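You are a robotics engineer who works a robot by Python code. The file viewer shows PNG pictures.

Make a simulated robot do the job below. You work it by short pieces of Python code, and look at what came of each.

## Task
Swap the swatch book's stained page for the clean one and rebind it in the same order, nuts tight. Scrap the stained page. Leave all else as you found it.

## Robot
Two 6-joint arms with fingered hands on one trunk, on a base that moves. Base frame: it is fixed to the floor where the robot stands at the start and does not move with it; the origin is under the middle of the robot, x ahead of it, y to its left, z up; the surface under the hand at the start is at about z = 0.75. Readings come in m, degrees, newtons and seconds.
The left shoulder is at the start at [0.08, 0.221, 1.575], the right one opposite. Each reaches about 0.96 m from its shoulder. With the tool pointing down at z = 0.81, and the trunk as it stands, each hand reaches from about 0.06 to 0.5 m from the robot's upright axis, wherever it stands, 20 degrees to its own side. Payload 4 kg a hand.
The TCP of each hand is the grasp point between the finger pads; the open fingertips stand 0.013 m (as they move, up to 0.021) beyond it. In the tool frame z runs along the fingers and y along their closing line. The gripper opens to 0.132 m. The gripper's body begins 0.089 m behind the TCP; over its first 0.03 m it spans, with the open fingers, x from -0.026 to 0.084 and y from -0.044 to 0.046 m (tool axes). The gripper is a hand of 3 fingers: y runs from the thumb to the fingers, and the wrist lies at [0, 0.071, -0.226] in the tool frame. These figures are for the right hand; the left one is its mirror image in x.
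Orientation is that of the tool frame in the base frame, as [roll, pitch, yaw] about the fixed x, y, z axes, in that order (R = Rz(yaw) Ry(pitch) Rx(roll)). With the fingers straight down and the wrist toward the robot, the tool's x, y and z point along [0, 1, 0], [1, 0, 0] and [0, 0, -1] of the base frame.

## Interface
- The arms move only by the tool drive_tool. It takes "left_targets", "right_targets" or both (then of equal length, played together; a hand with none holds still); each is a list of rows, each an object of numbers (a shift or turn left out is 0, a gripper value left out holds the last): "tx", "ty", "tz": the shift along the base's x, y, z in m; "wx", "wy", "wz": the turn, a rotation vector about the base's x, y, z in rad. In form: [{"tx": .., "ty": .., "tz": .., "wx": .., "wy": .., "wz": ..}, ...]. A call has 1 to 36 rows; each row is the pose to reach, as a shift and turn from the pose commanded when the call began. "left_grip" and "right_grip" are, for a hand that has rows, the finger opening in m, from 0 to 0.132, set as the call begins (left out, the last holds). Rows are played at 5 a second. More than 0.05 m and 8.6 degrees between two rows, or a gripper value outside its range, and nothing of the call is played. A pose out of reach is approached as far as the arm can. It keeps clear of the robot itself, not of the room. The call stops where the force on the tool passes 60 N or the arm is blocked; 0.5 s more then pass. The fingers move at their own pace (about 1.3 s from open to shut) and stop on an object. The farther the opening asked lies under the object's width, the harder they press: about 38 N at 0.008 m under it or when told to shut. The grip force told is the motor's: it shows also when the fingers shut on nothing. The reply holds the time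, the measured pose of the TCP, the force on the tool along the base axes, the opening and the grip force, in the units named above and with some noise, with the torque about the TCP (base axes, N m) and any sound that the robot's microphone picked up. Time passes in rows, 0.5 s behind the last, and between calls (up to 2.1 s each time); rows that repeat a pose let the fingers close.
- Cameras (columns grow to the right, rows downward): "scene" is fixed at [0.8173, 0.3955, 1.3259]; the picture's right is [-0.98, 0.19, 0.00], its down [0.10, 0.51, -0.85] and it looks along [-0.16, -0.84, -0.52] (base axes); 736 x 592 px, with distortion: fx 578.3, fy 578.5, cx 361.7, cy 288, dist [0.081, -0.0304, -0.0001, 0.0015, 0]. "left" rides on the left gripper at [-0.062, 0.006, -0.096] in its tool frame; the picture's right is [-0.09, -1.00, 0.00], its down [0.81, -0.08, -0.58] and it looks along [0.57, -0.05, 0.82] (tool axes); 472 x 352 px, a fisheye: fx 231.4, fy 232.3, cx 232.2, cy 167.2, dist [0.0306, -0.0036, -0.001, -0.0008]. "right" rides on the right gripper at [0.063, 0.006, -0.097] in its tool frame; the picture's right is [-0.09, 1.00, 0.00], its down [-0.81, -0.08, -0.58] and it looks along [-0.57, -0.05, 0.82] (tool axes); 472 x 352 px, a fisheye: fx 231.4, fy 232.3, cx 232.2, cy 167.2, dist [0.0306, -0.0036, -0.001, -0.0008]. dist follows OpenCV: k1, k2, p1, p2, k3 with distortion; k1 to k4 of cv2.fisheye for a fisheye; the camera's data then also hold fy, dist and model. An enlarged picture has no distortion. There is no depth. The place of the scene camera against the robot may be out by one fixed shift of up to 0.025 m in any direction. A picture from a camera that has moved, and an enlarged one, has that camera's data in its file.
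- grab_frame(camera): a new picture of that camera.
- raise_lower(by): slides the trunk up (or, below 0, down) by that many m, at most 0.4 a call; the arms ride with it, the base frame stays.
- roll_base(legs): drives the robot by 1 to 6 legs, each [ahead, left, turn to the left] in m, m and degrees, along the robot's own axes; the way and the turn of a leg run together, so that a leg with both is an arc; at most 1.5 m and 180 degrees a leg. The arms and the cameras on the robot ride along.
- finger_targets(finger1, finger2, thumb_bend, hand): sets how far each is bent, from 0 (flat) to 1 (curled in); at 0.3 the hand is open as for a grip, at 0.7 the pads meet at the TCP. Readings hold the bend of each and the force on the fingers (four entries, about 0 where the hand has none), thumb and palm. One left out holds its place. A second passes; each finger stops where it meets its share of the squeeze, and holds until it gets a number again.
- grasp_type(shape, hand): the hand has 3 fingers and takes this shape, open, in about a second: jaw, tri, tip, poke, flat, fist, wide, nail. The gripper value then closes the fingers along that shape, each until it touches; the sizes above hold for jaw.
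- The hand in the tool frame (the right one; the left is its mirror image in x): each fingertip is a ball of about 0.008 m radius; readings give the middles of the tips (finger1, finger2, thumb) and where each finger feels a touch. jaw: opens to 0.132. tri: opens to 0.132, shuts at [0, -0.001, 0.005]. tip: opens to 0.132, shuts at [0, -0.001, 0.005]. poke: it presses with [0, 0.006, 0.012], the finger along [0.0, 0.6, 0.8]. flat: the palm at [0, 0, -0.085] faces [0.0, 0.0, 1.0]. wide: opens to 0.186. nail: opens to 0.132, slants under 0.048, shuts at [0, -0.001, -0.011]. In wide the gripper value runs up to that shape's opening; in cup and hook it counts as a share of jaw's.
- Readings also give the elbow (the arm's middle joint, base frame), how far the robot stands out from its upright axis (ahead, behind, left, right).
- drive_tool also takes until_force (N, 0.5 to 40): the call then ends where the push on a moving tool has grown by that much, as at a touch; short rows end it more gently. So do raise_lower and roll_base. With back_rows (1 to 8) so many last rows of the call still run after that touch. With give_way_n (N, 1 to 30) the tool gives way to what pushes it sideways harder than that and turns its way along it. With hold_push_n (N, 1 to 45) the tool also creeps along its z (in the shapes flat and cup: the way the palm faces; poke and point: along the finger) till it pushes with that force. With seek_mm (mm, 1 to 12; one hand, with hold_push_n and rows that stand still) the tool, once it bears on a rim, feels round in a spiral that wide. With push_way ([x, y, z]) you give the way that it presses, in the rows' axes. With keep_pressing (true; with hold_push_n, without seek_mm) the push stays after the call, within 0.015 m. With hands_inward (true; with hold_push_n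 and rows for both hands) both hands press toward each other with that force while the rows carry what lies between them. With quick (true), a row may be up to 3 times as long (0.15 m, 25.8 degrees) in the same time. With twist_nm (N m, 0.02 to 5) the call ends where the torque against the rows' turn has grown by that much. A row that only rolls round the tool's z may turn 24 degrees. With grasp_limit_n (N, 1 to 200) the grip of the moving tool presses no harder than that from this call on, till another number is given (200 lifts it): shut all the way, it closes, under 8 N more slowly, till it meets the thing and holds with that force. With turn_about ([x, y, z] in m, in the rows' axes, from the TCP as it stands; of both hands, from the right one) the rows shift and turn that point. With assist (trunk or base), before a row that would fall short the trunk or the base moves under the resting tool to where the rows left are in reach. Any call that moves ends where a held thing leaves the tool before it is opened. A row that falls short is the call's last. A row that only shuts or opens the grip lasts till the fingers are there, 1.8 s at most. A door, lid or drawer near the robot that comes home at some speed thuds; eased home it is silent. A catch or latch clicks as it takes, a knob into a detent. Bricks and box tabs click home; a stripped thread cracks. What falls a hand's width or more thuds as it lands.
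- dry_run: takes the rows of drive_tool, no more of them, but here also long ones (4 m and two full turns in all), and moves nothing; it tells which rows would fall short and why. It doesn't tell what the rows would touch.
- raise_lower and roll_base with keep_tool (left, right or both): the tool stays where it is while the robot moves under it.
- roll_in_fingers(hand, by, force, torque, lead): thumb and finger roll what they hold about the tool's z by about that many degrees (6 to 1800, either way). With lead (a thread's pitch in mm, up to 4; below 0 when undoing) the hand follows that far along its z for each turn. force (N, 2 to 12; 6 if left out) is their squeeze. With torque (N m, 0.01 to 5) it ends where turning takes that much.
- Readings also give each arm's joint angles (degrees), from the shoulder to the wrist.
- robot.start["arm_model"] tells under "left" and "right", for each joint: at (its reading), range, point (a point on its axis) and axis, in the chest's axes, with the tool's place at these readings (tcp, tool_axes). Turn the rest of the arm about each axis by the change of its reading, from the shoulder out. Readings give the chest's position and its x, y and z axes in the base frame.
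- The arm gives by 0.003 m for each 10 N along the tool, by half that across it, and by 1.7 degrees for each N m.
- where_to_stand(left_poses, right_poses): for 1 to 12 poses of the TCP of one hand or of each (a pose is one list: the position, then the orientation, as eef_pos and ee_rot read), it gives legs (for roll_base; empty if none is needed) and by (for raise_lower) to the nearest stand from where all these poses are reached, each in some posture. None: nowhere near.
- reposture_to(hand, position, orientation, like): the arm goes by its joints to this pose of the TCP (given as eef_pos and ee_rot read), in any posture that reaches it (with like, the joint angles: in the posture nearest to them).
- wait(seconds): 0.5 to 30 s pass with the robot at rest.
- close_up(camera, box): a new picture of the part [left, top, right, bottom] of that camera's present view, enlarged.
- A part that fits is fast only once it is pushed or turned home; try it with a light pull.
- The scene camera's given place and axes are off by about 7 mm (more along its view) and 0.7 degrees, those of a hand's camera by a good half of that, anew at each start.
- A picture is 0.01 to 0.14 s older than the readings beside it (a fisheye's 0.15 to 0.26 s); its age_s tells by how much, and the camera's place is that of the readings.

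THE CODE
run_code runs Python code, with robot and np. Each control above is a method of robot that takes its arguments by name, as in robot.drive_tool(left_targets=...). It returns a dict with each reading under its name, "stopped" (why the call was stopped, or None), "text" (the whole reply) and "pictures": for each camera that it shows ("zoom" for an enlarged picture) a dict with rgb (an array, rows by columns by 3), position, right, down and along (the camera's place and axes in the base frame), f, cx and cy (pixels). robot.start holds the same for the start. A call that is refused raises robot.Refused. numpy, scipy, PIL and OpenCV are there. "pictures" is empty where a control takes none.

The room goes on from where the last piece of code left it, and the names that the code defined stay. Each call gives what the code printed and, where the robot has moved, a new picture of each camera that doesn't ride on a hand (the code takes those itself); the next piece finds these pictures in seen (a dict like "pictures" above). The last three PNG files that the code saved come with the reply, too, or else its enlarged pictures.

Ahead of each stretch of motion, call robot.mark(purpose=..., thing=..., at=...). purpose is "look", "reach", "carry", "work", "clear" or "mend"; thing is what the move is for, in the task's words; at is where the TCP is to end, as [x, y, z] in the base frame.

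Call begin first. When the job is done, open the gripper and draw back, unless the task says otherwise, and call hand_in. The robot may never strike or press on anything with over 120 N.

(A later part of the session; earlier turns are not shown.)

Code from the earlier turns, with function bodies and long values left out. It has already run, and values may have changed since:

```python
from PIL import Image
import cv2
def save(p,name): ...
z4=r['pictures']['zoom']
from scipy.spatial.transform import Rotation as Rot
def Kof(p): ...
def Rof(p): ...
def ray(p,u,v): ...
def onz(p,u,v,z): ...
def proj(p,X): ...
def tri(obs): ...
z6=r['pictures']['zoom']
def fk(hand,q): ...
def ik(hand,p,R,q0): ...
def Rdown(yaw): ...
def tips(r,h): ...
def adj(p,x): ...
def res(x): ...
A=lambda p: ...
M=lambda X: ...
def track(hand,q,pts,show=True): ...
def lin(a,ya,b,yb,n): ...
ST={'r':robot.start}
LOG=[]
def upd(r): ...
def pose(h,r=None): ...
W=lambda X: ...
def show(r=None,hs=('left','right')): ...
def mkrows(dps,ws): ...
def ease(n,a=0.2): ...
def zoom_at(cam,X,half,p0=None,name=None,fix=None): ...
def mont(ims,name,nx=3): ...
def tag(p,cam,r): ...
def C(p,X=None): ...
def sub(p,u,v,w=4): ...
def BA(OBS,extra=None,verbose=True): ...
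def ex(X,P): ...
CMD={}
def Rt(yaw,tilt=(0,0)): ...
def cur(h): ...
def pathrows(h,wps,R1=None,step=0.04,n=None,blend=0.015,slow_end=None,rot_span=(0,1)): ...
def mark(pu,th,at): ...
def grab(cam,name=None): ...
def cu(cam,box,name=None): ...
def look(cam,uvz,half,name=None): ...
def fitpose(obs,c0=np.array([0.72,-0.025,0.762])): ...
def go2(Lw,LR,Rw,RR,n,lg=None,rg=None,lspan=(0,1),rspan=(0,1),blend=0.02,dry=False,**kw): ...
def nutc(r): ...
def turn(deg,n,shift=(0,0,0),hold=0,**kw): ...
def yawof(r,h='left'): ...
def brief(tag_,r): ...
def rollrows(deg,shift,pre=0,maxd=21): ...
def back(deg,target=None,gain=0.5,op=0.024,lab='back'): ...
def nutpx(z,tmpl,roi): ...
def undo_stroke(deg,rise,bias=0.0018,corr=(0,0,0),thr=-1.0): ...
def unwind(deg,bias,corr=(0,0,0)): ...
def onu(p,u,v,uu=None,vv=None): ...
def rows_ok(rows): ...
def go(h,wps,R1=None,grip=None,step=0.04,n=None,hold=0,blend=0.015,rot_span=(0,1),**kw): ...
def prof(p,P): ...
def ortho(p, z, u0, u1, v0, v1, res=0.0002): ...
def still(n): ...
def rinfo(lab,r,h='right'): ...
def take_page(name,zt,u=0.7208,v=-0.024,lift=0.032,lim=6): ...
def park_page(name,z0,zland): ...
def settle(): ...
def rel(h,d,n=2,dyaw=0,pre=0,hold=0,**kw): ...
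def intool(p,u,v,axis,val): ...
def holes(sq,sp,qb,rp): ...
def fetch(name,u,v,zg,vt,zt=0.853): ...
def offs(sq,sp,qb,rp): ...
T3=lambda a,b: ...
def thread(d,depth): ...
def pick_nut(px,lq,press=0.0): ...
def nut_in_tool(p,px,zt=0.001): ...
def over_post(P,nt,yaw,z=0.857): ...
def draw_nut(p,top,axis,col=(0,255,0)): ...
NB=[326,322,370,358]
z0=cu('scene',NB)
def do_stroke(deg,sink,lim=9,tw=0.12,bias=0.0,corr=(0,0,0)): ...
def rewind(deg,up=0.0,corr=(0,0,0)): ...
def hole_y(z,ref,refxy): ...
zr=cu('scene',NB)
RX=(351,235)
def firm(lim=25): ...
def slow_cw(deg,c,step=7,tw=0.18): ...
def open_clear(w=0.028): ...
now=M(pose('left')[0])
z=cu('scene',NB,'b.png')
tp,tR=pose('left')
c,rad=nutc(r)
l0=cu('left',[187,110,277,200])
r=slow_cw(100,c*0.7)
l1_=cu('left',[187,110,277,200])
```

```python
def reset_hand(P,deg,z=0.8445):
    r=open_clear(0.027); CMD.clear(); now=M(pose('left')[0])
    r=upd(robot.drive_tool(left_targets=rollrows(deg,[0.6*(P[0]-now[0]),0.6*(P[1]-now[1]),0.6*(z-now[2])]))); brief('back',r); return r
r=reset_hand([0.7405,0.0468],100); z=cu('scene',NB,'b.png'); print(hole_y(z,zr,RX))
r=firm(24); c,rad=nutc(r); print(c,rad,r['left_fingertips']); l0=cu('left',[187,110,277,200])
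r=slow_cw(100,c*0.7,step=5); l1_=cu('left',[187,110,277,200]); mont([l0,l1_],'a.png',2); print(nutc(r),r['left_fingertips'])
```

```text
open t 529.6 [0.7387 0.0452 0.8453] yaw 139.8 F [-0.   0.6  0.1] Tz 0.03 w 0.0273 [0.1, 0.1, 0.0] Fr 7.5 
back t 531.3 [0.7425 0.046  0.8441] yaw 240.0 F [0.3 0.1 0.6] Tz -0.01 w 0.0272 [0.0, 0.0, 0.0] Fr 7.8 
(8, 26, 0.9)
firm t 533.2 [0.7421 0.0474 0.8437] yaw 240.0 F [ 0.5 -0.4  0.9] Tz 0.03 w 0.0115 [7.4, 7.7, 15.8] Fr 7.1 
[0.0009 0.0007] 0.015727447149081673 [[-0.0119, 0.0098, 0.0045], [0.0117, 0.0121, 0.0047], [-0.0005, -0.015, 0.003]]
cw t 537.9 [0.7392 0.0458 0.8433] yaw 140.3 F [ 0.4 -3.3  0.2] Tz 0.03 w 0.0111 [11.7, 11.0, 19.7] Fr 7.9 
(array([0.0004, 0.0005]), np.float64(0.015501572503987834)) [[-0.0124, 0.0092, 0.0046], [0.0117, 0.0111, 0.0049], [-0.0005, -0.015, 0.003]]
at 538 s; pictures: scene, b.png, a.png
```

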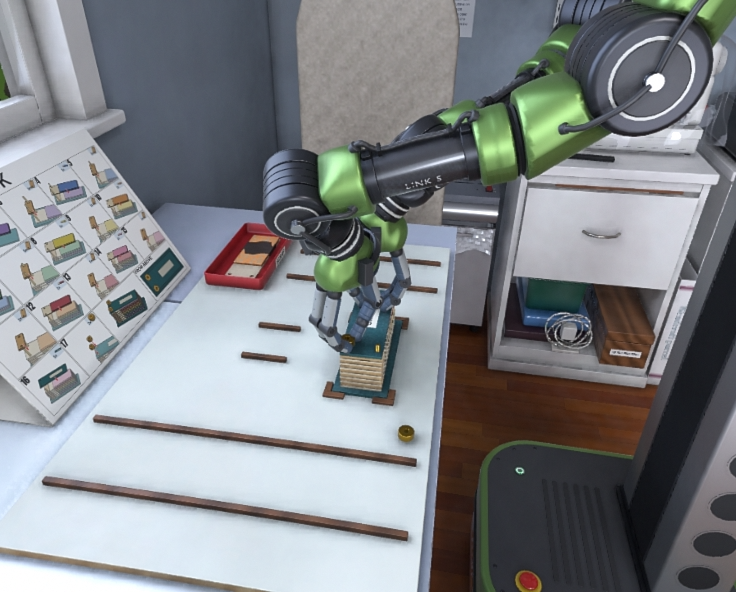

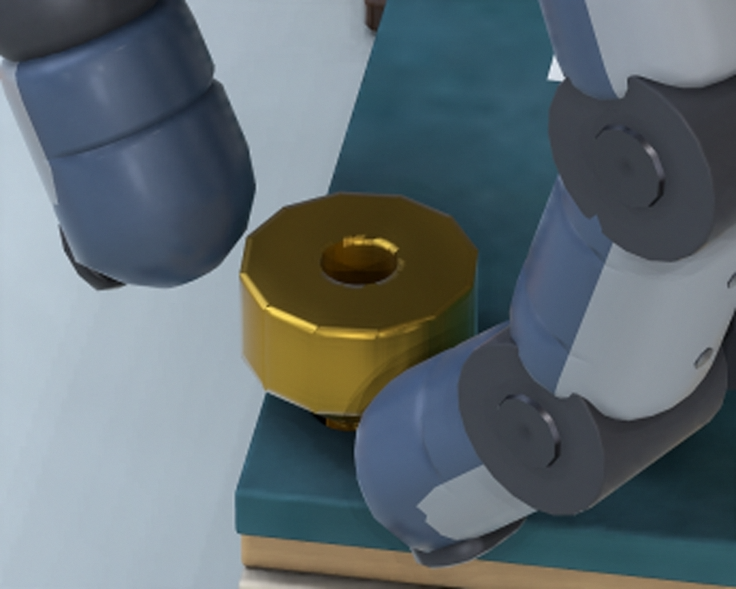

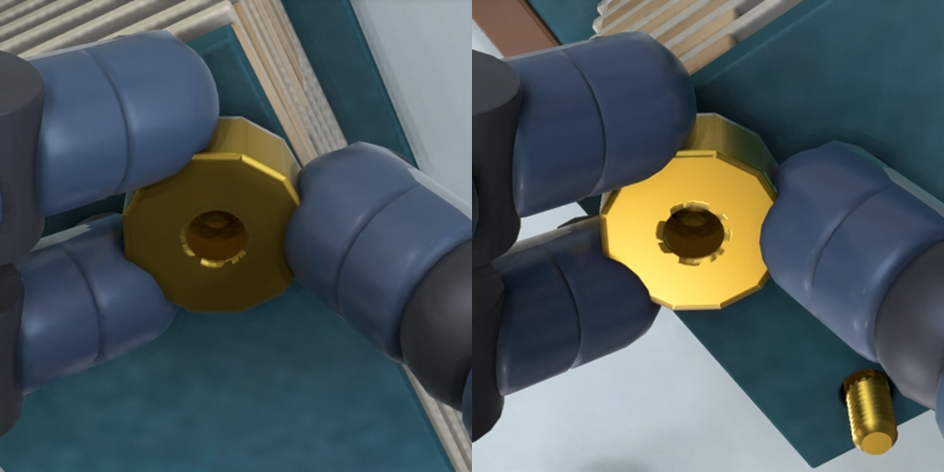

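```python
def nut_h(p,hole,foot):
    F=M(onz(C(p),*foot,0.829)); return onu(p,*hole,vv=F[1]-0.003),F
print('start',nut_h(z6,(148,201),(148,335)),nut_h(z6,(522,244),(517,378)))
print('first on',nut_h(z0,(349,230),(349,431)))
print('last',nut_h(z,(359,261),(357,431)))
print('base corner start',M(onz(C(z4),147,466,0.766)))
sb=cu('scene',[315,320,415,410],'a.png'); ra=look('right',[0.72,0.047,0.838],35,'b.png')
Image.fromarray(np.hstack([z4['rgb'],sb['rgb']])).save('a.png')
```

```text
start (array([0.7408, 0.0479, 0.8453]), array([0.7403, 0.0509, 0.829 ])) (array([0.6988, 0.0478, 0.8453]), array([0.6985, 0.0508, 0.829 ]))
first on (array([0.741 , 0.0489, 0.8486]), array([0.7404, 0.0519, 0.829 ]))
last (array([0.7402, 0.0488, 0.8452]), array([0.7398, 0.0518, 0.829 ]))
base corner start [0.7588 0.0708 0.766 ]
at 538 s; pictures: b.png, a.png
```

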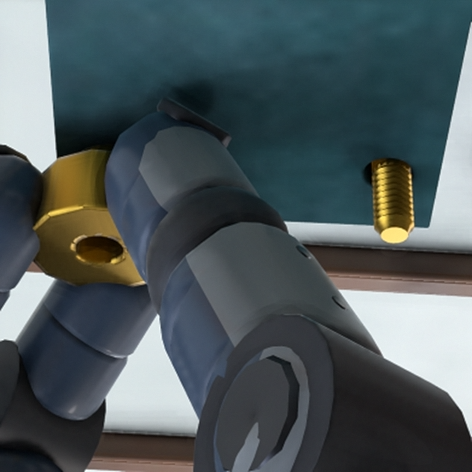

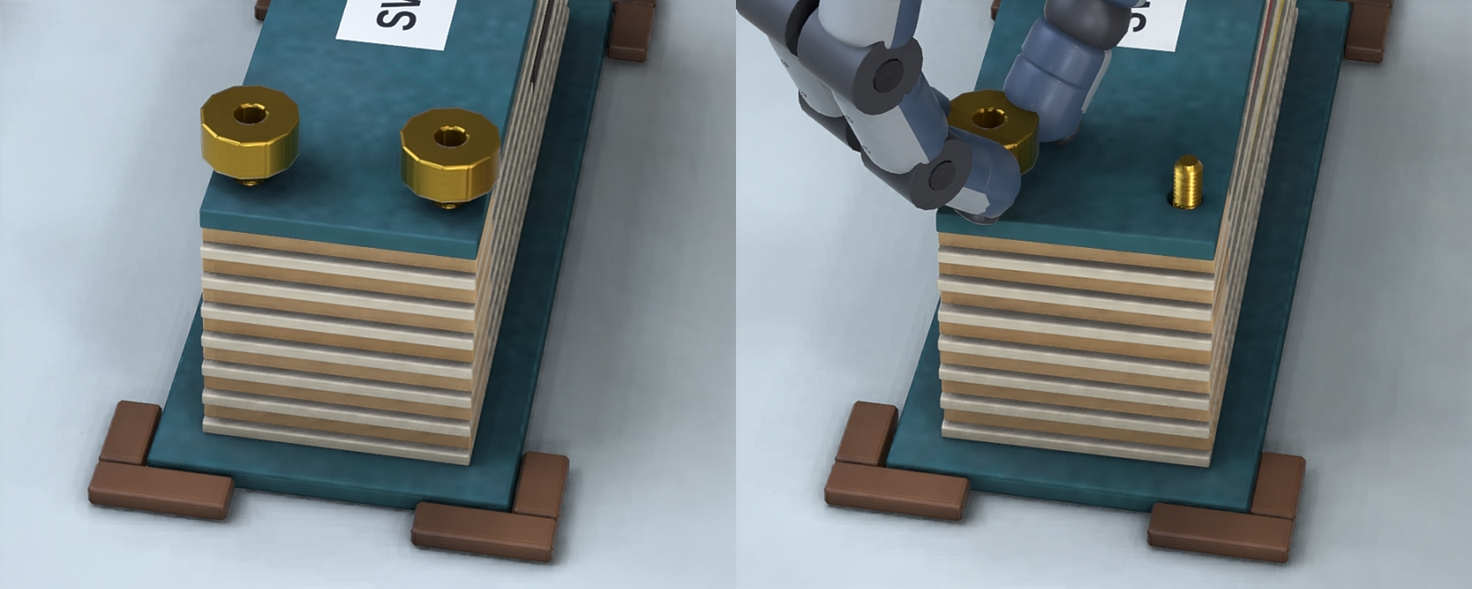

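```python
def firm_stroke(P,deg,box,ref,refxy,lim=24,step=6):
    r=reset_hand(P,deg); z=cu('scene',box,'b.png'); print(hole_y(z,ref,refxy))
    r=firm(lim); c,rad=nutc(r); print(c,rad); l0=cu('left',[187,110,277,200])
    r=slow_cw(deg,c*0.7,step=step); l1_=cu('left',[187,110,277,200]); mont([l0,l1_],'a.png',2)
    return r
for i in range(2):
    r=firm_stroke([0.7405,0.0470],100,NB,zr,RX)
    if r['stopped'] or r['left_ft_torque'][2]>0.09: break
```

```text
open t 539.3 [0.7408 0.046  0.8454] yaw 139.7 F [-0.4 -0.5  0. ] Tz 0.01 w 0.0281 [0.1, 0.0, 0.0] Fr 6.8 
back t 540.9 [0.7413 0.0476 0.8448] yaw 240.0 F [-0.1  0.4 -0.4] Tz 0.02 w 0.028 [0.0, 0.0, 0.0] Fr 7.0 
(8, 29, 0.93)
firm t 542.8 [0.7411 0.0457 0.8433] yaw 239.8 F [-0.4 -0.6 -0.2] Tz -0.03 w 0.0126 [7.9, 7.6, 14.5] Fr 7.4 
[0.0007 0.    ] 0.015856662880498085
cw t 546.8 [0.7418 0.0447 0.8432] yaw 140.0 F [ 1.1  2.5 -0.3] Tz -0.02 w 0.0126 [10.2, 11.4, 15.4] Fr 6.7 
open t 548.1 [0.7416 0.0449 0.8437] yaw 140.0 F [ 0.8 -0.5  0. ] Tz -0.02 w 0.0273 [0.1, 0.0, 0.0] Fr 7.7 
back t 549.8 [0.7402 0.0466 0.8451] yaw 240.1 F [-0.4 -0.7  0.1] Tz 0.01 w 0.0273 [0.0, 0.1, 0.0] Fr 6.9 
(7, 31, 0.86)
firm t 551.8 [0.7405 0.0463 0.8445] yaw 240.0 F [0.  0.  1.1] Tz -0.02 w 0.013 [6.8, 8.9, 14.7] Fr 7.9 
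[ 0.0004 -0.0003] 0.015855222036553207
cw t 555.7 [0.7406 0.0467 0.8442] yaw 139.8 F [ 1.8 -2.6  0.1] Tz 0.03 w 0.0129 [12.2, 13.0, 20.5] Fr 7.5
at 556 s; pictures: scene, b.png, a.png
```

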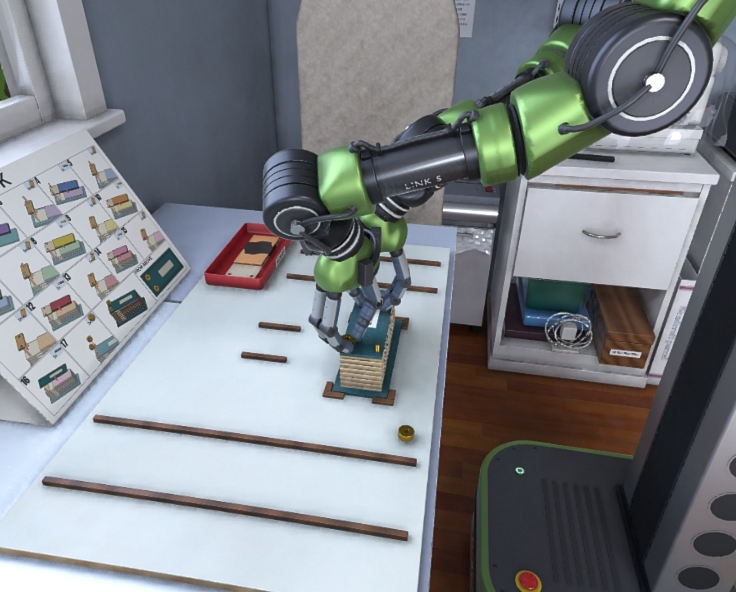

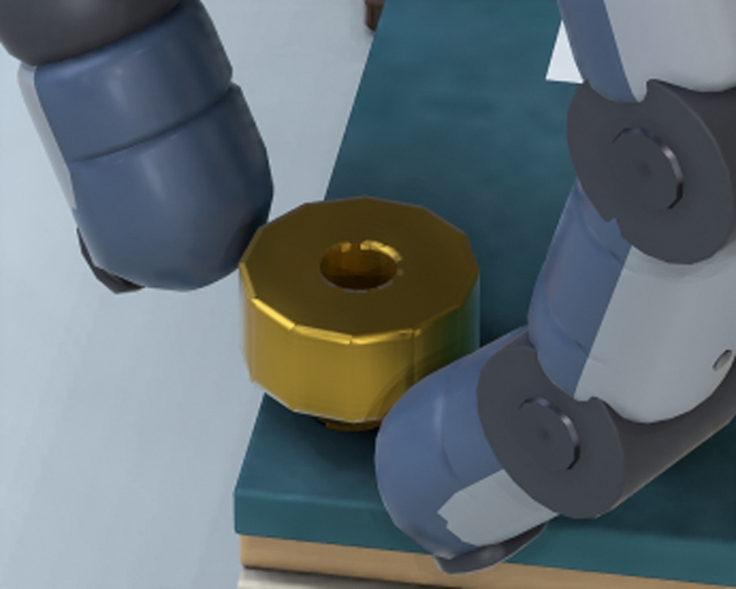

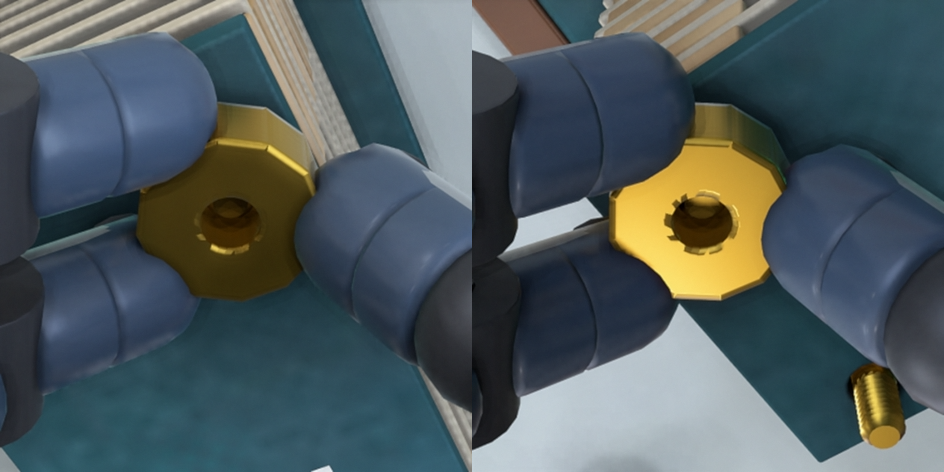

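```python
def run_stroke(P,deg,box,ref,refxy,z=0.8438,lim=12):
    now=M(pose('left')[0]); corr=0.5*np.array([P[0]-now[0],P[1]-now[1],z-now[2]])
    r=upd(robot.drive_tool(left_targets=still(1),left_grip=0.027,grasp_limit_n=200))
    if max(r['left_finger forces'])>0.8: brief('open',r); r=open_clear(0.031)
    r=upd(robot.drive_tool(left_targets=rollrows(deg,corr))); brief('back',r)
    zz=cu('scene',box,'b.png'); h=hole_y(zz,ref,refxy); print(h)
    r=upd(robot.drive_tool(left_targets=rollrows(-deg,(0,0,0),pre=3,maxd=16),left_grip=0.0,grasp_limit_n=lim,twist_nm=0.13)); brief('turn',r)
    return r,h
hs=[31]
for i in range(5):
    r,h=run_stroke([0.7406,0.0470],112,NB,zr,RX); hs.append(h[1])
    if r['stopped'] or r['left_ft_torque'][2]>0.08 or hs[-1]-hs[-2]<1: break
l1_=cu('left',[187,110,277,200],'a.png'); ra=look('right',[0.735,0.047,0.838],28,'c.png')
```

```text
back t 559.0 [0.7416 0.0467 0.845 ] yaw 252.1 F [ 0.3 -0.5 -0.7] Tz 0.0 w 0.0273 [0.0, 0.0, 0.0] Fr 7.1 
(8, 34, 0.9)
turn t 562.2 [0.7412 0.0461 0.8438] yaw 139.9 F [0.6 1.4 0.5] Tz -0.02 w 0.0134 [6.5, 5.8, 8.9] Fr 6.2 
back t 565.2 [0.7405 0.0478 0.844 ] yaw 252.1 F [-0.2  0.6 -1. ] Tz 0.03 w 0.0266 [0.0, 0.0, 0.1] Fr 7.6 
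(6, 36, 0.91)
turn t 568.9 [0.7396 0.0468 0.845 ] yaw 139.6 F [ 3.3 -1.8  1.2] Tz 0.03 w 0.0117 [7.2, 7.0, 9.6] Fr 7.9 
back t 572.6 [0.7413 0.0475 0.8432] yaw 252.1 F [0.3 0.4 1.7] Tz 0.0 w 0.0286 [0.1, 0.0, 0.0] Fr 7.5 
(9, 39, 0.91)
turn t 575.9 [0.7407 0.0477 0.8427] yaw 139.8 F [ 2.3 -2.  -0.2] Tz 0.04 w 0.0127 [5.0, 3.5, 6.2] Fr 7.8 
back t 579.0 [0.7412 0.0469 0.8455] yaw 252.1 F [0.4 0.6 1.1] Tz -0.01 w 0.0273 [0.1, 0.0, 0.0] Fr 7.8 
(9, 42, 0.88)
turn t 582.1 [0.7415 0.0467 0.845 ] yaw 139.7 F [ 1.6 -3.  -0.5] Tz 0.04 w 0.0125 [7.2, 4.9, 10.3] Fr 7.6 
back t 585.1 [0.7407 0.0473 0.8454] yaw 252.2 F [-0.2 -0.4 -0.1] Tz -0.02 w 0.0276 [0.0, 0.0, 0.0] Fr 7.0 
(7, 44, 0.88)
turn t 588.3 [0.7406 0.0463 0.8436] yaw 139.8 F [ 4.4 -0.3 -0.4] Tz 0.03 w 0.0129 [6.7, 5.2, 7.2] Fr 7.3
at 588 s; pictures: scene, b.png, a.png, c.png
```

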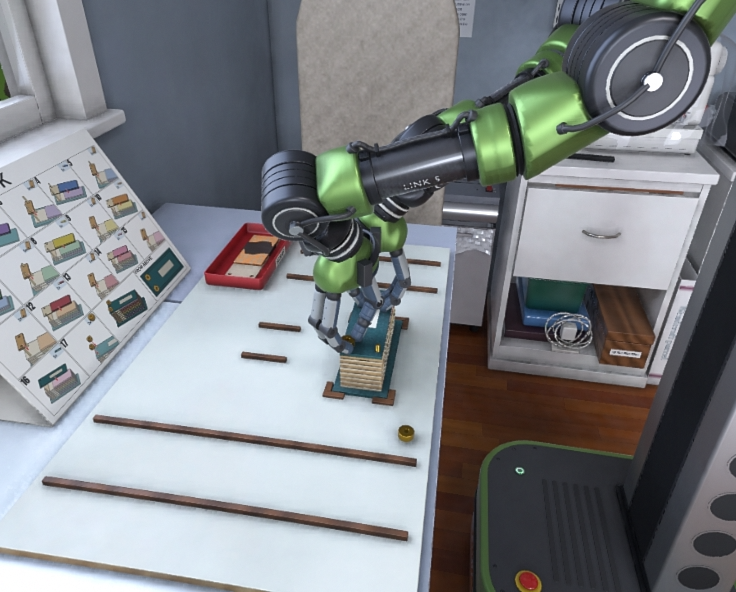

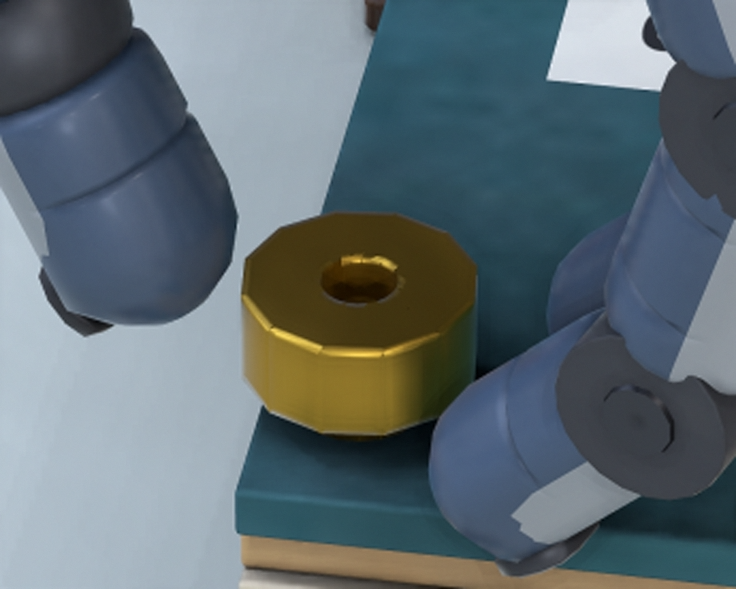

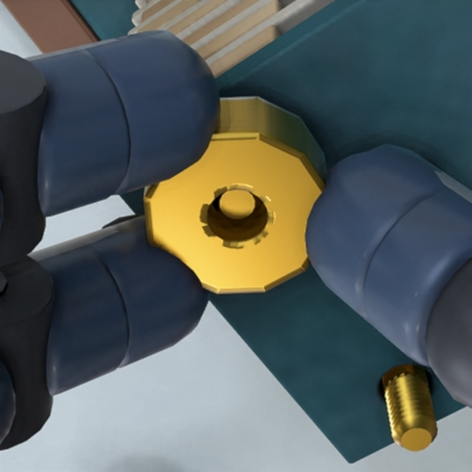

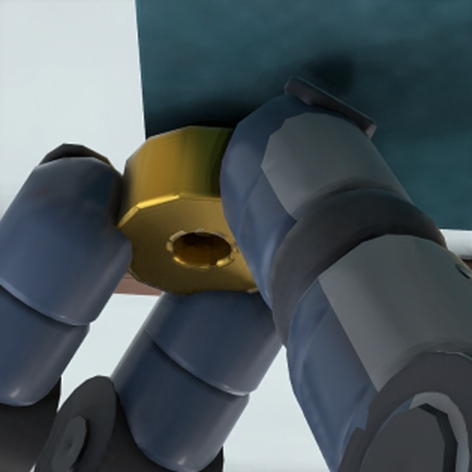

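```python
for i in range(5):
    r,h=run_stroke([0.7408,0.0470],112,NB,zr,RX,z=0.8435,lim=14); hs.append(h[1])
    if r['stopped'] or r['left_ft_torque'][2]>0.08 or hs[-1]-hs[-2]<1: break
print(hs,r['left_fingertips'],r.get('left_touch'))
l1_=cu('left',[187,110,277,200],'a.png'); ra=look('right',[0.735,0.047,0.838],28,'c.png')
```

```text
back t 591.9 [0.7392 0.047  0.8422] yaw 252.1 F [-0.9  0.8  0.8] Tz 0.02 w 0.0274 [0.0, 0.1, 0.0] Fr 7.2 
(7, 47, 0.86)
turn t 595.2 [0.7393 0.0475 0.8429] yaw 139.6 F [ 0.4 -1.8  0.2] Tz 0.05 w 0.0088 [6.4, 4.3, 9.9] Fr 6.5 
back t 598.3 [0.7406 0.0468 0.844 ] yaw 252.0 F [ 0.8 -0.1 -1.2] Tz 0.05 w 0.0273 [0.0, 0.0, 0.0] Fr 7.5 
(6, 49, 0.81)
turn t 601.5 [0.7405 0.0454 0.8466] yaw 139.9 F [-1.3 -2.5 10. ] Tz 0.03 w 0.0075 [3.0, 5.8, 13.2] Fr 6.8 
back t 605.6 [0.7419 0.0478 0.843 ] yaw 252.0 F [ 0.   0.  -0.4] Tz -0.01 w 0.0269 [0.0, 0.1, 0.0] Fr 6.7 
(-6, 50, 0.79)
turn t 609.6 [0.7428 0.0491 0.8503] yaw 139.9 F [-0.6  1.  15.3] Tz -0.01 w 0.0 [0.0, 0.0, 0.0] Fr 4.4 
back t 613.1 [0.738  0.0465 0.8406] yaw 252.0 F [-0.8  2.3  6.7] Tz -0.03 w 0.0284 [0.0, 0.1, 0.0] Fr 8.0 
(4, 47, 0.67)
turn t 616.2 [0.7456 0.0397 0.8464] yaw 212.8 F [10.2 -9.4  5.8] Tz 0.0 w 0.0001 [0.1, 0.0, 6.0] Fr 3.0 stopped in row 8 (left hand): the torque grew by the amount asked; the commanded pose is now the measured one
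[31, 34, 36, 39, 42, 44, 47, 49, 50, 47] [[-0.0111, -0.0062, -0.0001], [0.0114, -0.0053, 0.0005], [-0.0005, 0.0003, -0.0011]] [None, None, [0.0016, 0.0003, 0.005]]
at 617 s; pictures: scene, b.png, a.png, c.png
```

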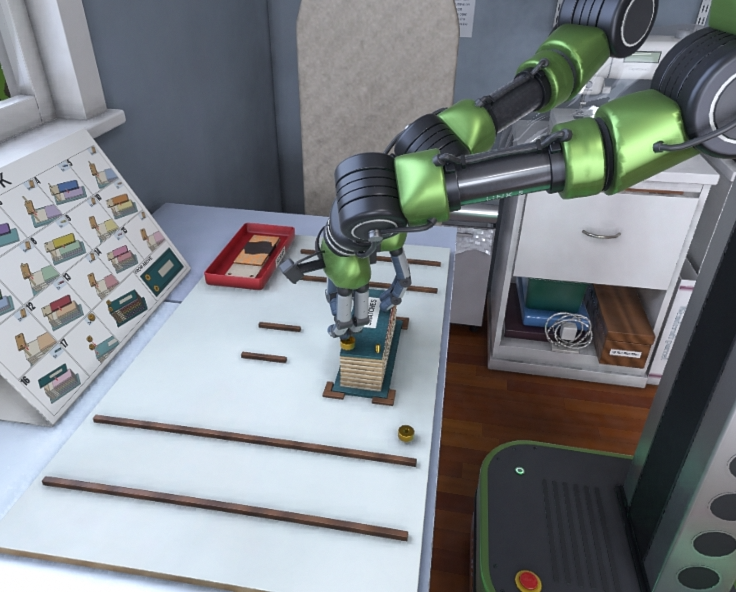

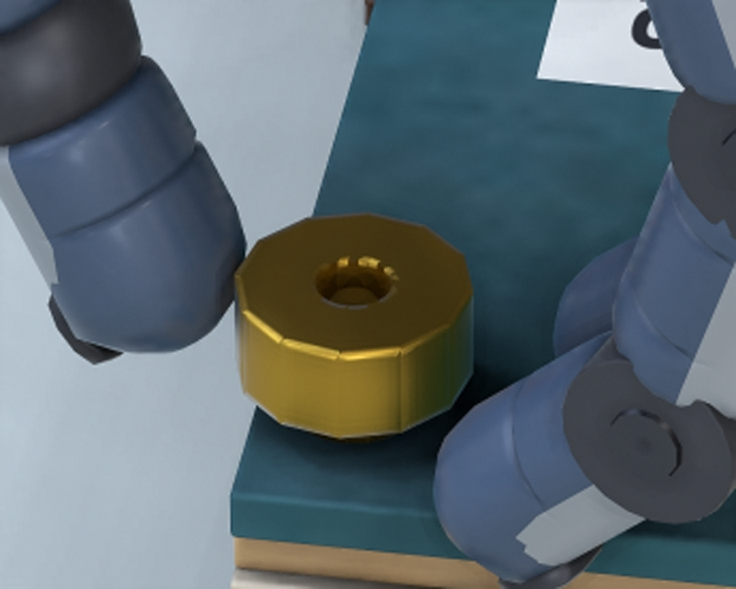

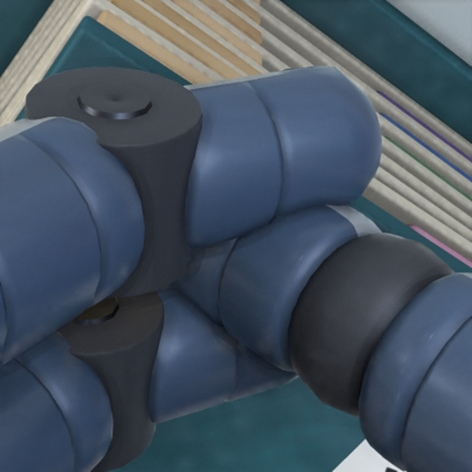

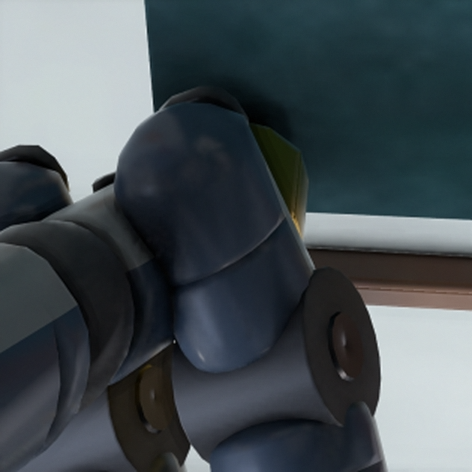

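```python
mark('mend','far nut',[0.743,0.044,0.856])
r=rel('left',[0.0005,-0.0005,0.009],n=3); brief('up',r)
r=upd(robot.drive_tool(left_targets=still(2),left_grip=0.028,grasp_limit_n=200)); r=settle(); rinfo('open',r,'left'); show()
base=set(robot.start.keys())
for L in LOG:
    ex_={k:v for k,v in L.items() if k not in base and 'touch' not in k and 'mean' not in k and 'allow' not in k}
    if ex_: print(L['t'],ex_)
sb=cu('scene',[315,320,415,410],'a.png'); ra=look('right',[0.73,0.047,0.836],30,'b.png'); l1_=look('left',[0.735,0.047,0.84],50,'c.png')
```

```text
up t 618.5 [0.7425 0.044  0.8541] yaw 213.1 F [ 0.  -0.6  7.3] Tz -0.03 w 0.0001 [0.0, 0.1, 2.0] Fr 3.2 
open t 621.2 [0.7426 0.0421 0.8504] yaw 213.0 F [ 0.7 -0.2  0. ] w 0.0274 [0.1, 0.1, 0.1] [[-0.0126, 0.0222, 0.0047], [0.0119, 0.0222, 0.0044], [-0.0002, -0.0231, 0.004]] None 
t 621.2 stopped: None
  left uvz [0.7426 0.0421 0.8504] rpy [-179.9    0.4 -147. ] F [ 0.7 -0.2  0. ] T [ 0.   -0.01  0.  ] w 0.0274 ff 0.0 [0.1, 0.1, 0.1, 0.0, 0.1, 0.0] q [8.5, -0.1, 0.0, 78.5, 40.1, -64.8, 101.6]
  right uvz [ 0.7212 -0.0569  0.8433] rpy [-179.9    0.   -80. ] F [-0.9 -0.9  2.8] T [-0.04  0.05  0.01] w 0.0197 ff 0.0 [1.1, 0.0, 0.1, 0.1, 0.5, 0.0] q [-46.3, 14.9, 0.0, 58.2, -33.3, -43.7, -125.7]
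99.9 {'fingers rolled': -314.0, 'strokes': 9}
113.8 {'stopped in row 4 (right hand)': "the force on the tool changed by as much as was asked; the commanded pose now lies on the row's line, as far along as the tool got"}
116.0 {'right_still pressing with': 5}
118.1 {'stopped in row 7 (right hand)': "the force on the tool changed by as much as was asked; the commanded pose now lies on the row's line, as far along as the tool got"}
186.2 {'stopped in row 3 (left hand)': "the force on the tool changed by as much as was asked; the commanded pose now lies on the row's line, as far along as the tool got"}
277.6 {'stopped in row 2 (right hand)': "the force on the tool changed by as much as was asked; the commanded pose now lies on the row's line, as far along as the tool got"}
313.1 {'stopped in row 4 (left hand)': "the force on the tool changed by as much as was asked; the commanded pose now lies on the row's line, as far along as the tool got"}
315.6 {'stopped in row 3 (left hand)': 'the held thing left the tool; the commanded pose is now the measured one'}
321.5 {'stopped in row 6 (left hand)': "the force on the tool changed by as much as was asked; the commanded pose now lies on the row's line, as far along as the tool got"}
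616.2 {'stopped in row 8 (left hand)': 'the torque grew by the amount asked; the commanded pose is now the measured one'}
at 623 s; pictures: scene, a.png, b.png, c.png
```

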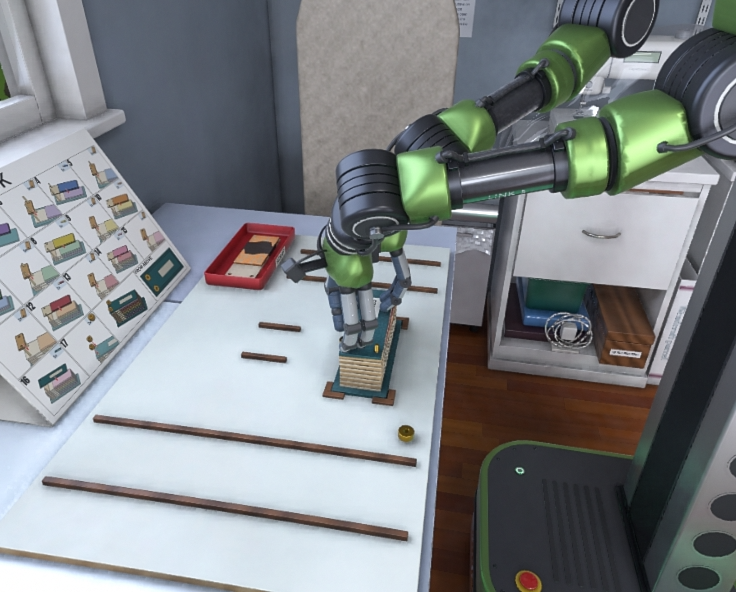

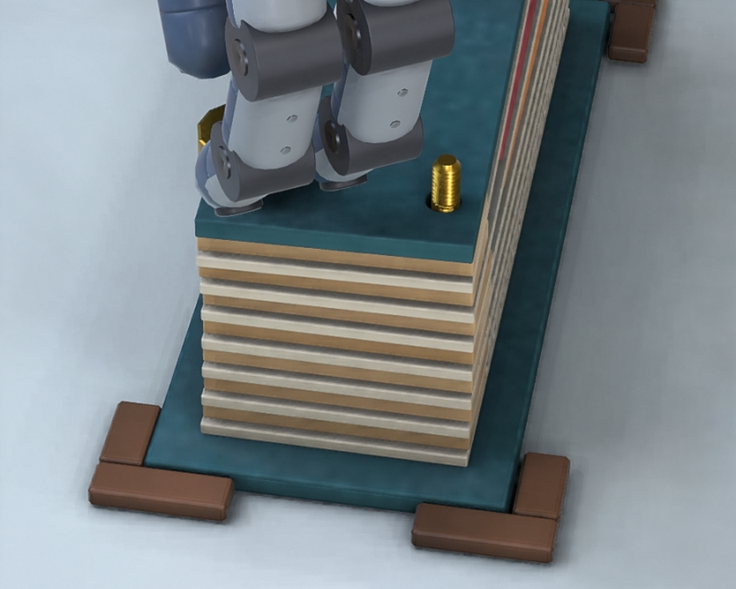

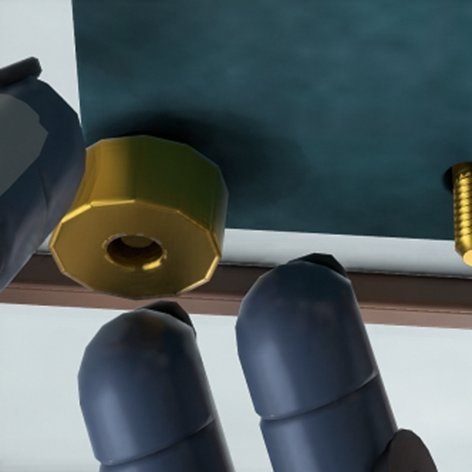

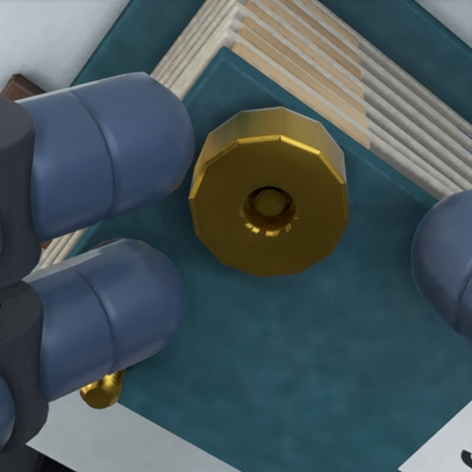

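```python
def brass_center(p):
    im=p['rgb'].astype(float); R_,G_,B_=im[...,0],im[...,1],im[...,2]
    m=((B_<0.45*R_)&(R_>30)).astype(np.uint8); m=cv2.morphologyEx(m,cv2.MORPH_CLOSE,np.ones((7,7),np.uint8)); m=cv2.morphologyEx(m,cv2.MORPH_OPEN,np.ones((9,9),np.uint8))
    n,lab,stt,cen=cv2.connectedComponentsWithStats(m)
    k=min([i for i in range(1,n) if stt[i,4]>6000],key=lambda i:np.hypot(*(cen[i]-(228,215))))
    x,y,w,h,_=stt[k]; return x+w/2,y+h-0.418*w,w
LB=[187,110,277,200]
def nut_off(ztop,name='a.png'):
    p=cu('left',LB); cx,cy,w=brass_center(p); im=p['rgb'].copy(); cv2.circle(im,(int(cx),int(cy)),4,(0,255,0),1); Image.fromarray(im).save(name)
    t=nut_in_tool(p,(cx,cy),pose('left')[0][2]-ztop); print('nut px %.0f %.0f w %d'%(cx,cy,w),'tool mm',(t*1000).round(1)); return t
RX_=lambda yaw: Rt(yaw)@Rot.from_euler('x',-1.2,degrees=True).as_matrix()
X=M(onz(C(l1_),269,209,0.8421)); print(X)
CMD.clear(); a,ea=pathrows('left',[[0.5*(X[0]+0.741),0.5*(X[1]+0.0472),0.8465]],RX_(250),n=7); b=mkrows([[0,0,-0.0017*k/7] for k in range(1,8)],[[0,0,0]]*7)
r=upd(robot.drive_tool(left_targets=a,right_targets=b)); r=settle(); brief('wound',r)
t=nut_off(0.8421)
def touch_down(t,depth=0.008):
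    d=pose('left')[1]@np.array([t[0],t[1]-0.0005,0]); d[2]=0
    if np.linalg.norm(d)<0.0006: d*=0
    r=upd(robot.drive_tool(left_targets=mkrows([d+[0,0,-depth*k] for k in (0.2,0.45,0.7,1)],[[0,0,0]]*4),until_force=2.0)); rinfo('touch',r,'left'); return r
r=touch_down(t); t=nut_off(0.8421,'c.png'); z=cu('scene',NB,'b.png'); print(hole_y(z,zr,RX))
```

```text
[0.742  0.0474 0.8421]
wound t 627.5 [0.7419 0.0456 0.8458] yaw 250.1 F [ 0.7 -0.2 -0.1] Tz 0.04 w 0.0274 [0.0, 0.1, 0.1] Fr 6.3 
nut px 234 205 w 179 tool mm [-2.2  0.6  3.7]
touch t 629.1 [0.7414 0.0495 0.8411] yaw 250.1 F [-0.1  0.4  4. ] w 0.0277 [0.0, 0.0, 0.0] [[-0.0126, 0.0222, 0.0047], [0.0119, 0.0222, 0.0044], [-0.0002, -0.0231, 0.004]] None 
nut px 234 245 w 183 tool mm [ 1.7 -1.8 -1. ]
(-7, 54, 0.7)
at 630 s; pictures: scene, a.png, c.png, b.png
```

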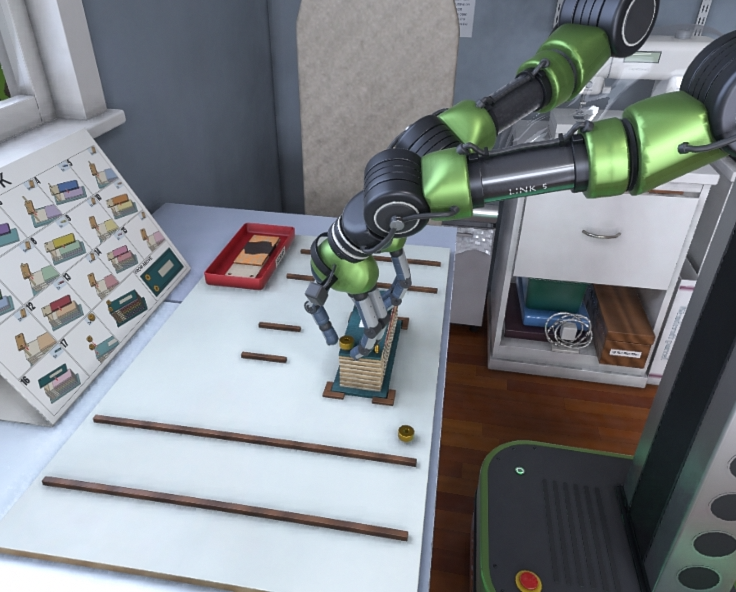

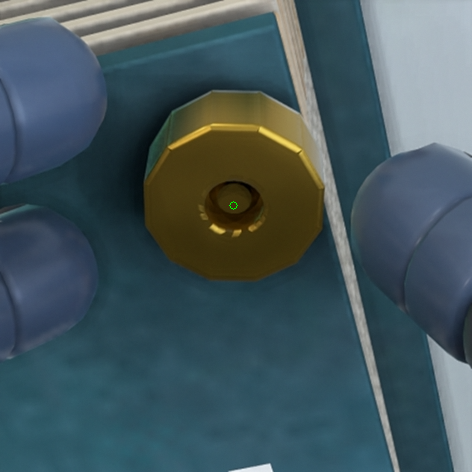

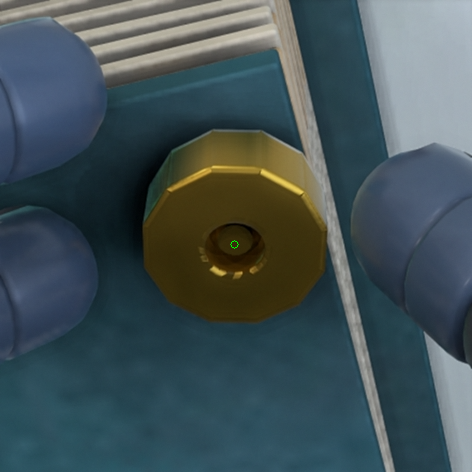

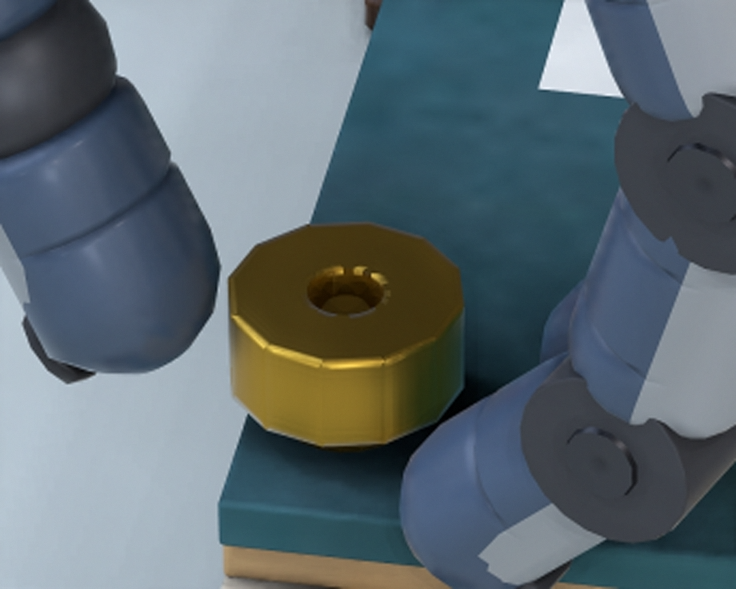

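```python
import inspect
r=ST['r']; rinfo('L',r,'left'); rinfo('R',r,'right')
t=nut_off(0.842,'a.png')
z=cu('scene',NB,'b.png'); print(hole_y(z,zr,RX))
look('right',[0.7413,0.0473,0.838],30,'c.png')
```

```text
L t 629.1 [0.7414 0.0495 0.8411] yaw 250.1 F [-0.1  0.4  4. ] w 0.0277 [0.0, 0.0, 0.0] [[-0.0126, 0.0222, 0.0047], [0.0119, 0.0222, 0.0044], [-0.0002, -0.0231, 0.004]] None 
R t 629.1 [ 0.7207 -0.0566  0.8428] yaw 280.0 F [0.  0.4 5.5] w 0.0203 [0.0, 0.1, 0.0] [[0.0122, 0.0187, 0.0051], [-0.0117, 0.0171, 0.0048], [-0.0003, -0.0192, 0.0042]] None 
nut px 238 246 w 184 tool mm [ 1.3 -1.9 -0.9]
(-7, 54, 0.7)
at 633 s; pictures: a.png, b.png, c.png
```

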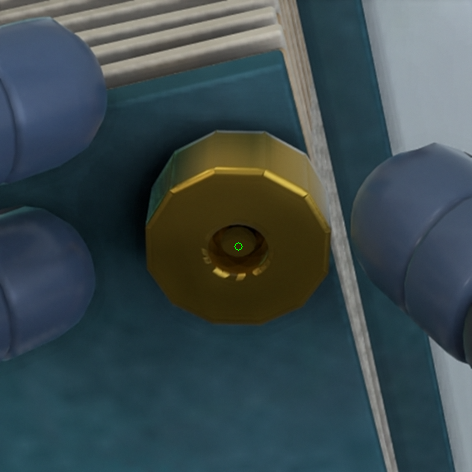

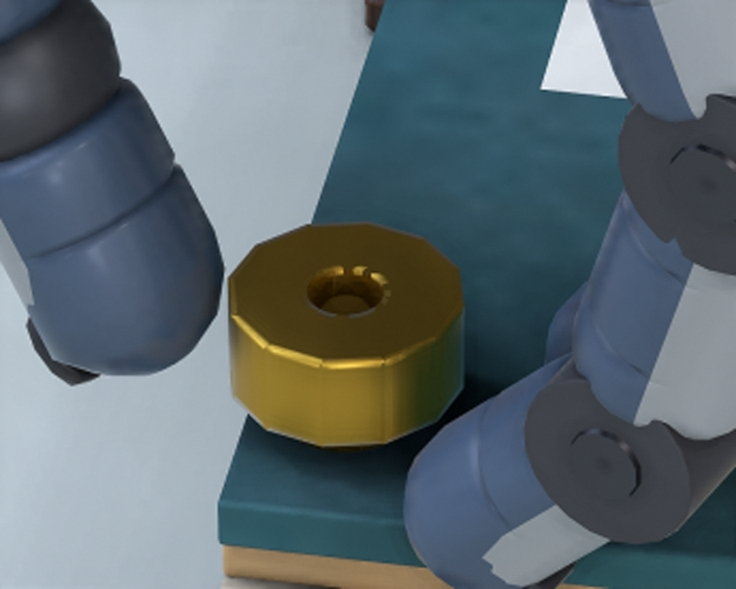

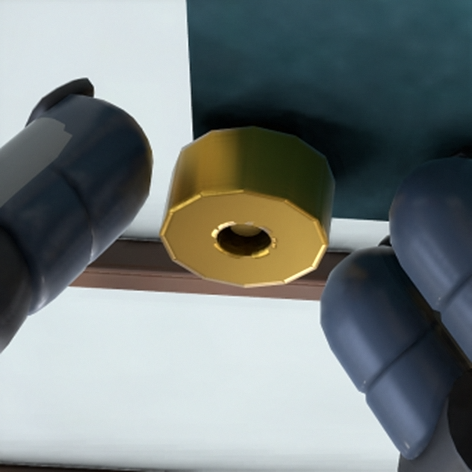

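```python
zn=cu('scene',[315,320,415,410]); print(zn['rgb'].shape, z4['rgb'].shape)
Image.fromarray(z4['rgb']).save('a.png'); Image.fromarray(zn['rgb']).save('b.png')
```

```text
(589, 736, 3) (589, 736, 3)
at 635 s; pictures: a.png, b.png
```

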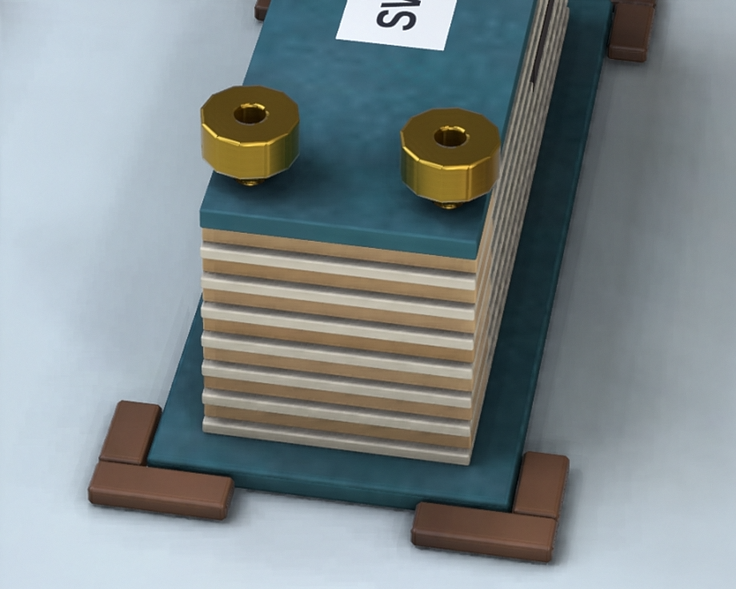

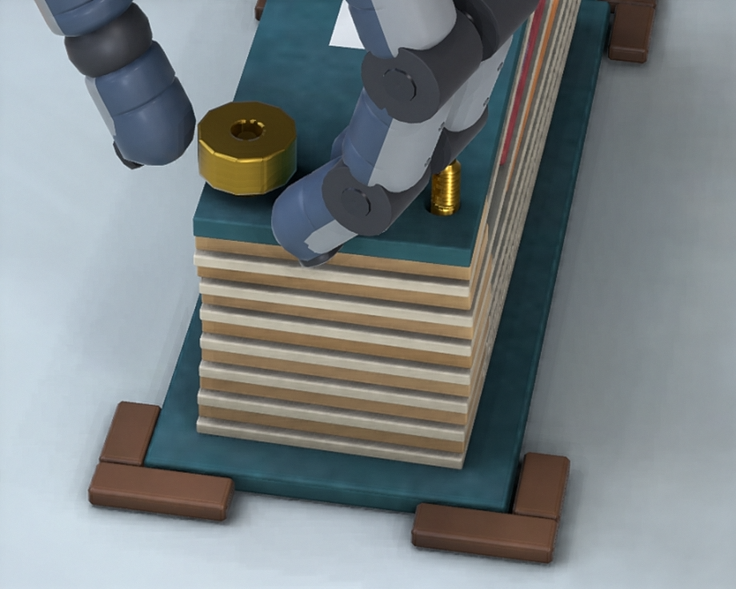

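```python
P=[0.7413,0.0473]
mark('work','far nut (tighten)',[0.742,0.048,0.842])
d=pose('left')[1]@np.array([0.0012,-0.0012,0]); d[2]=0.0014
r=upd(robot.drive_tool(left_targets=mkrows([d],[[0,0,0]]))); CMD.clear(); brief('centre',r)
t=nut_off(0.842,'a.png')
```

```text
centre t 636.2 [0.7433 0.0483 0.8405] yaw 250.0 F [-0.3  0.7  1.9] Tz 0.0 w 0.0274 [0.0, 0.0, 0.0] Fr 4.6 
nut px 225 238 w 184 tool mm [ 0.9  0.4 -1.5]
at 636 s; pictures: scene, a.png
```

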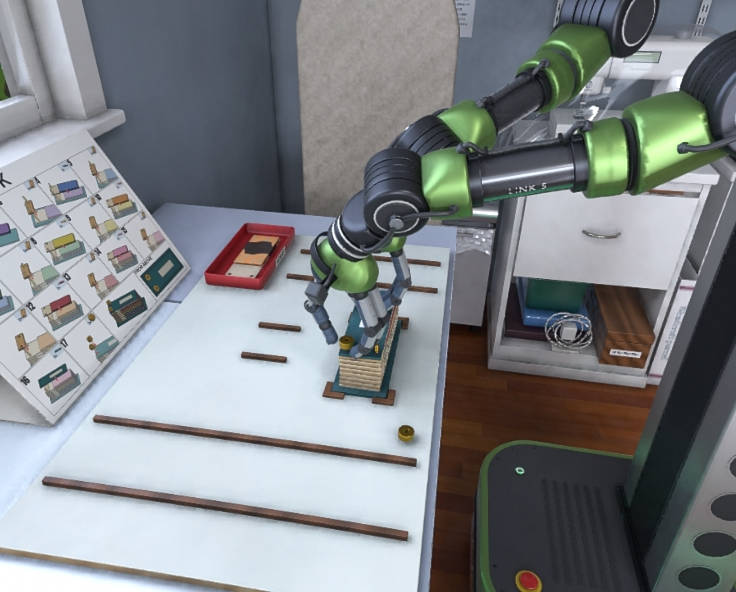

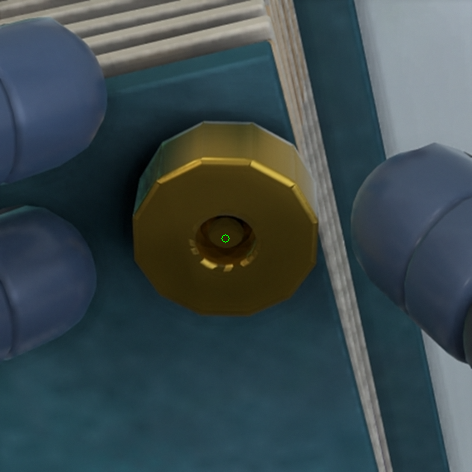

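```python
r=upd(robot.drive_tool(left_targets=mkrows([[0,0,0.0005]]*5,[[0,0,0]]*5),left_grip=0.0,grasp_limit_n=20)); brief('firm',r)
c,rad=nutc(r); print(c,rad,r['left_fingertips'])
l0=cu('left',LB,'a.png'); z=cu('scene',NB,'b.png'); print(hole_y(z,zr,RX))
```

```text
firm t 641.0 [0.7429 0.0473 0.8448] yaw 250.1 F [ 0.6 -1.2 10.6] Tz 0.02 w 0.0001 [0.0, 0.0, 0.0] Fr 4.9 
[ 0.0007 -0.0015] 0.013678699543613834 [[-0.0111, -0.0084, -0.0013], [0.0129, -0.0076, -0.0018], [-0.0002, 0.0122, -0.0053]]
(-16, 10, 0.43)
at 642 s; pictures: scene, a.png, b.png
```

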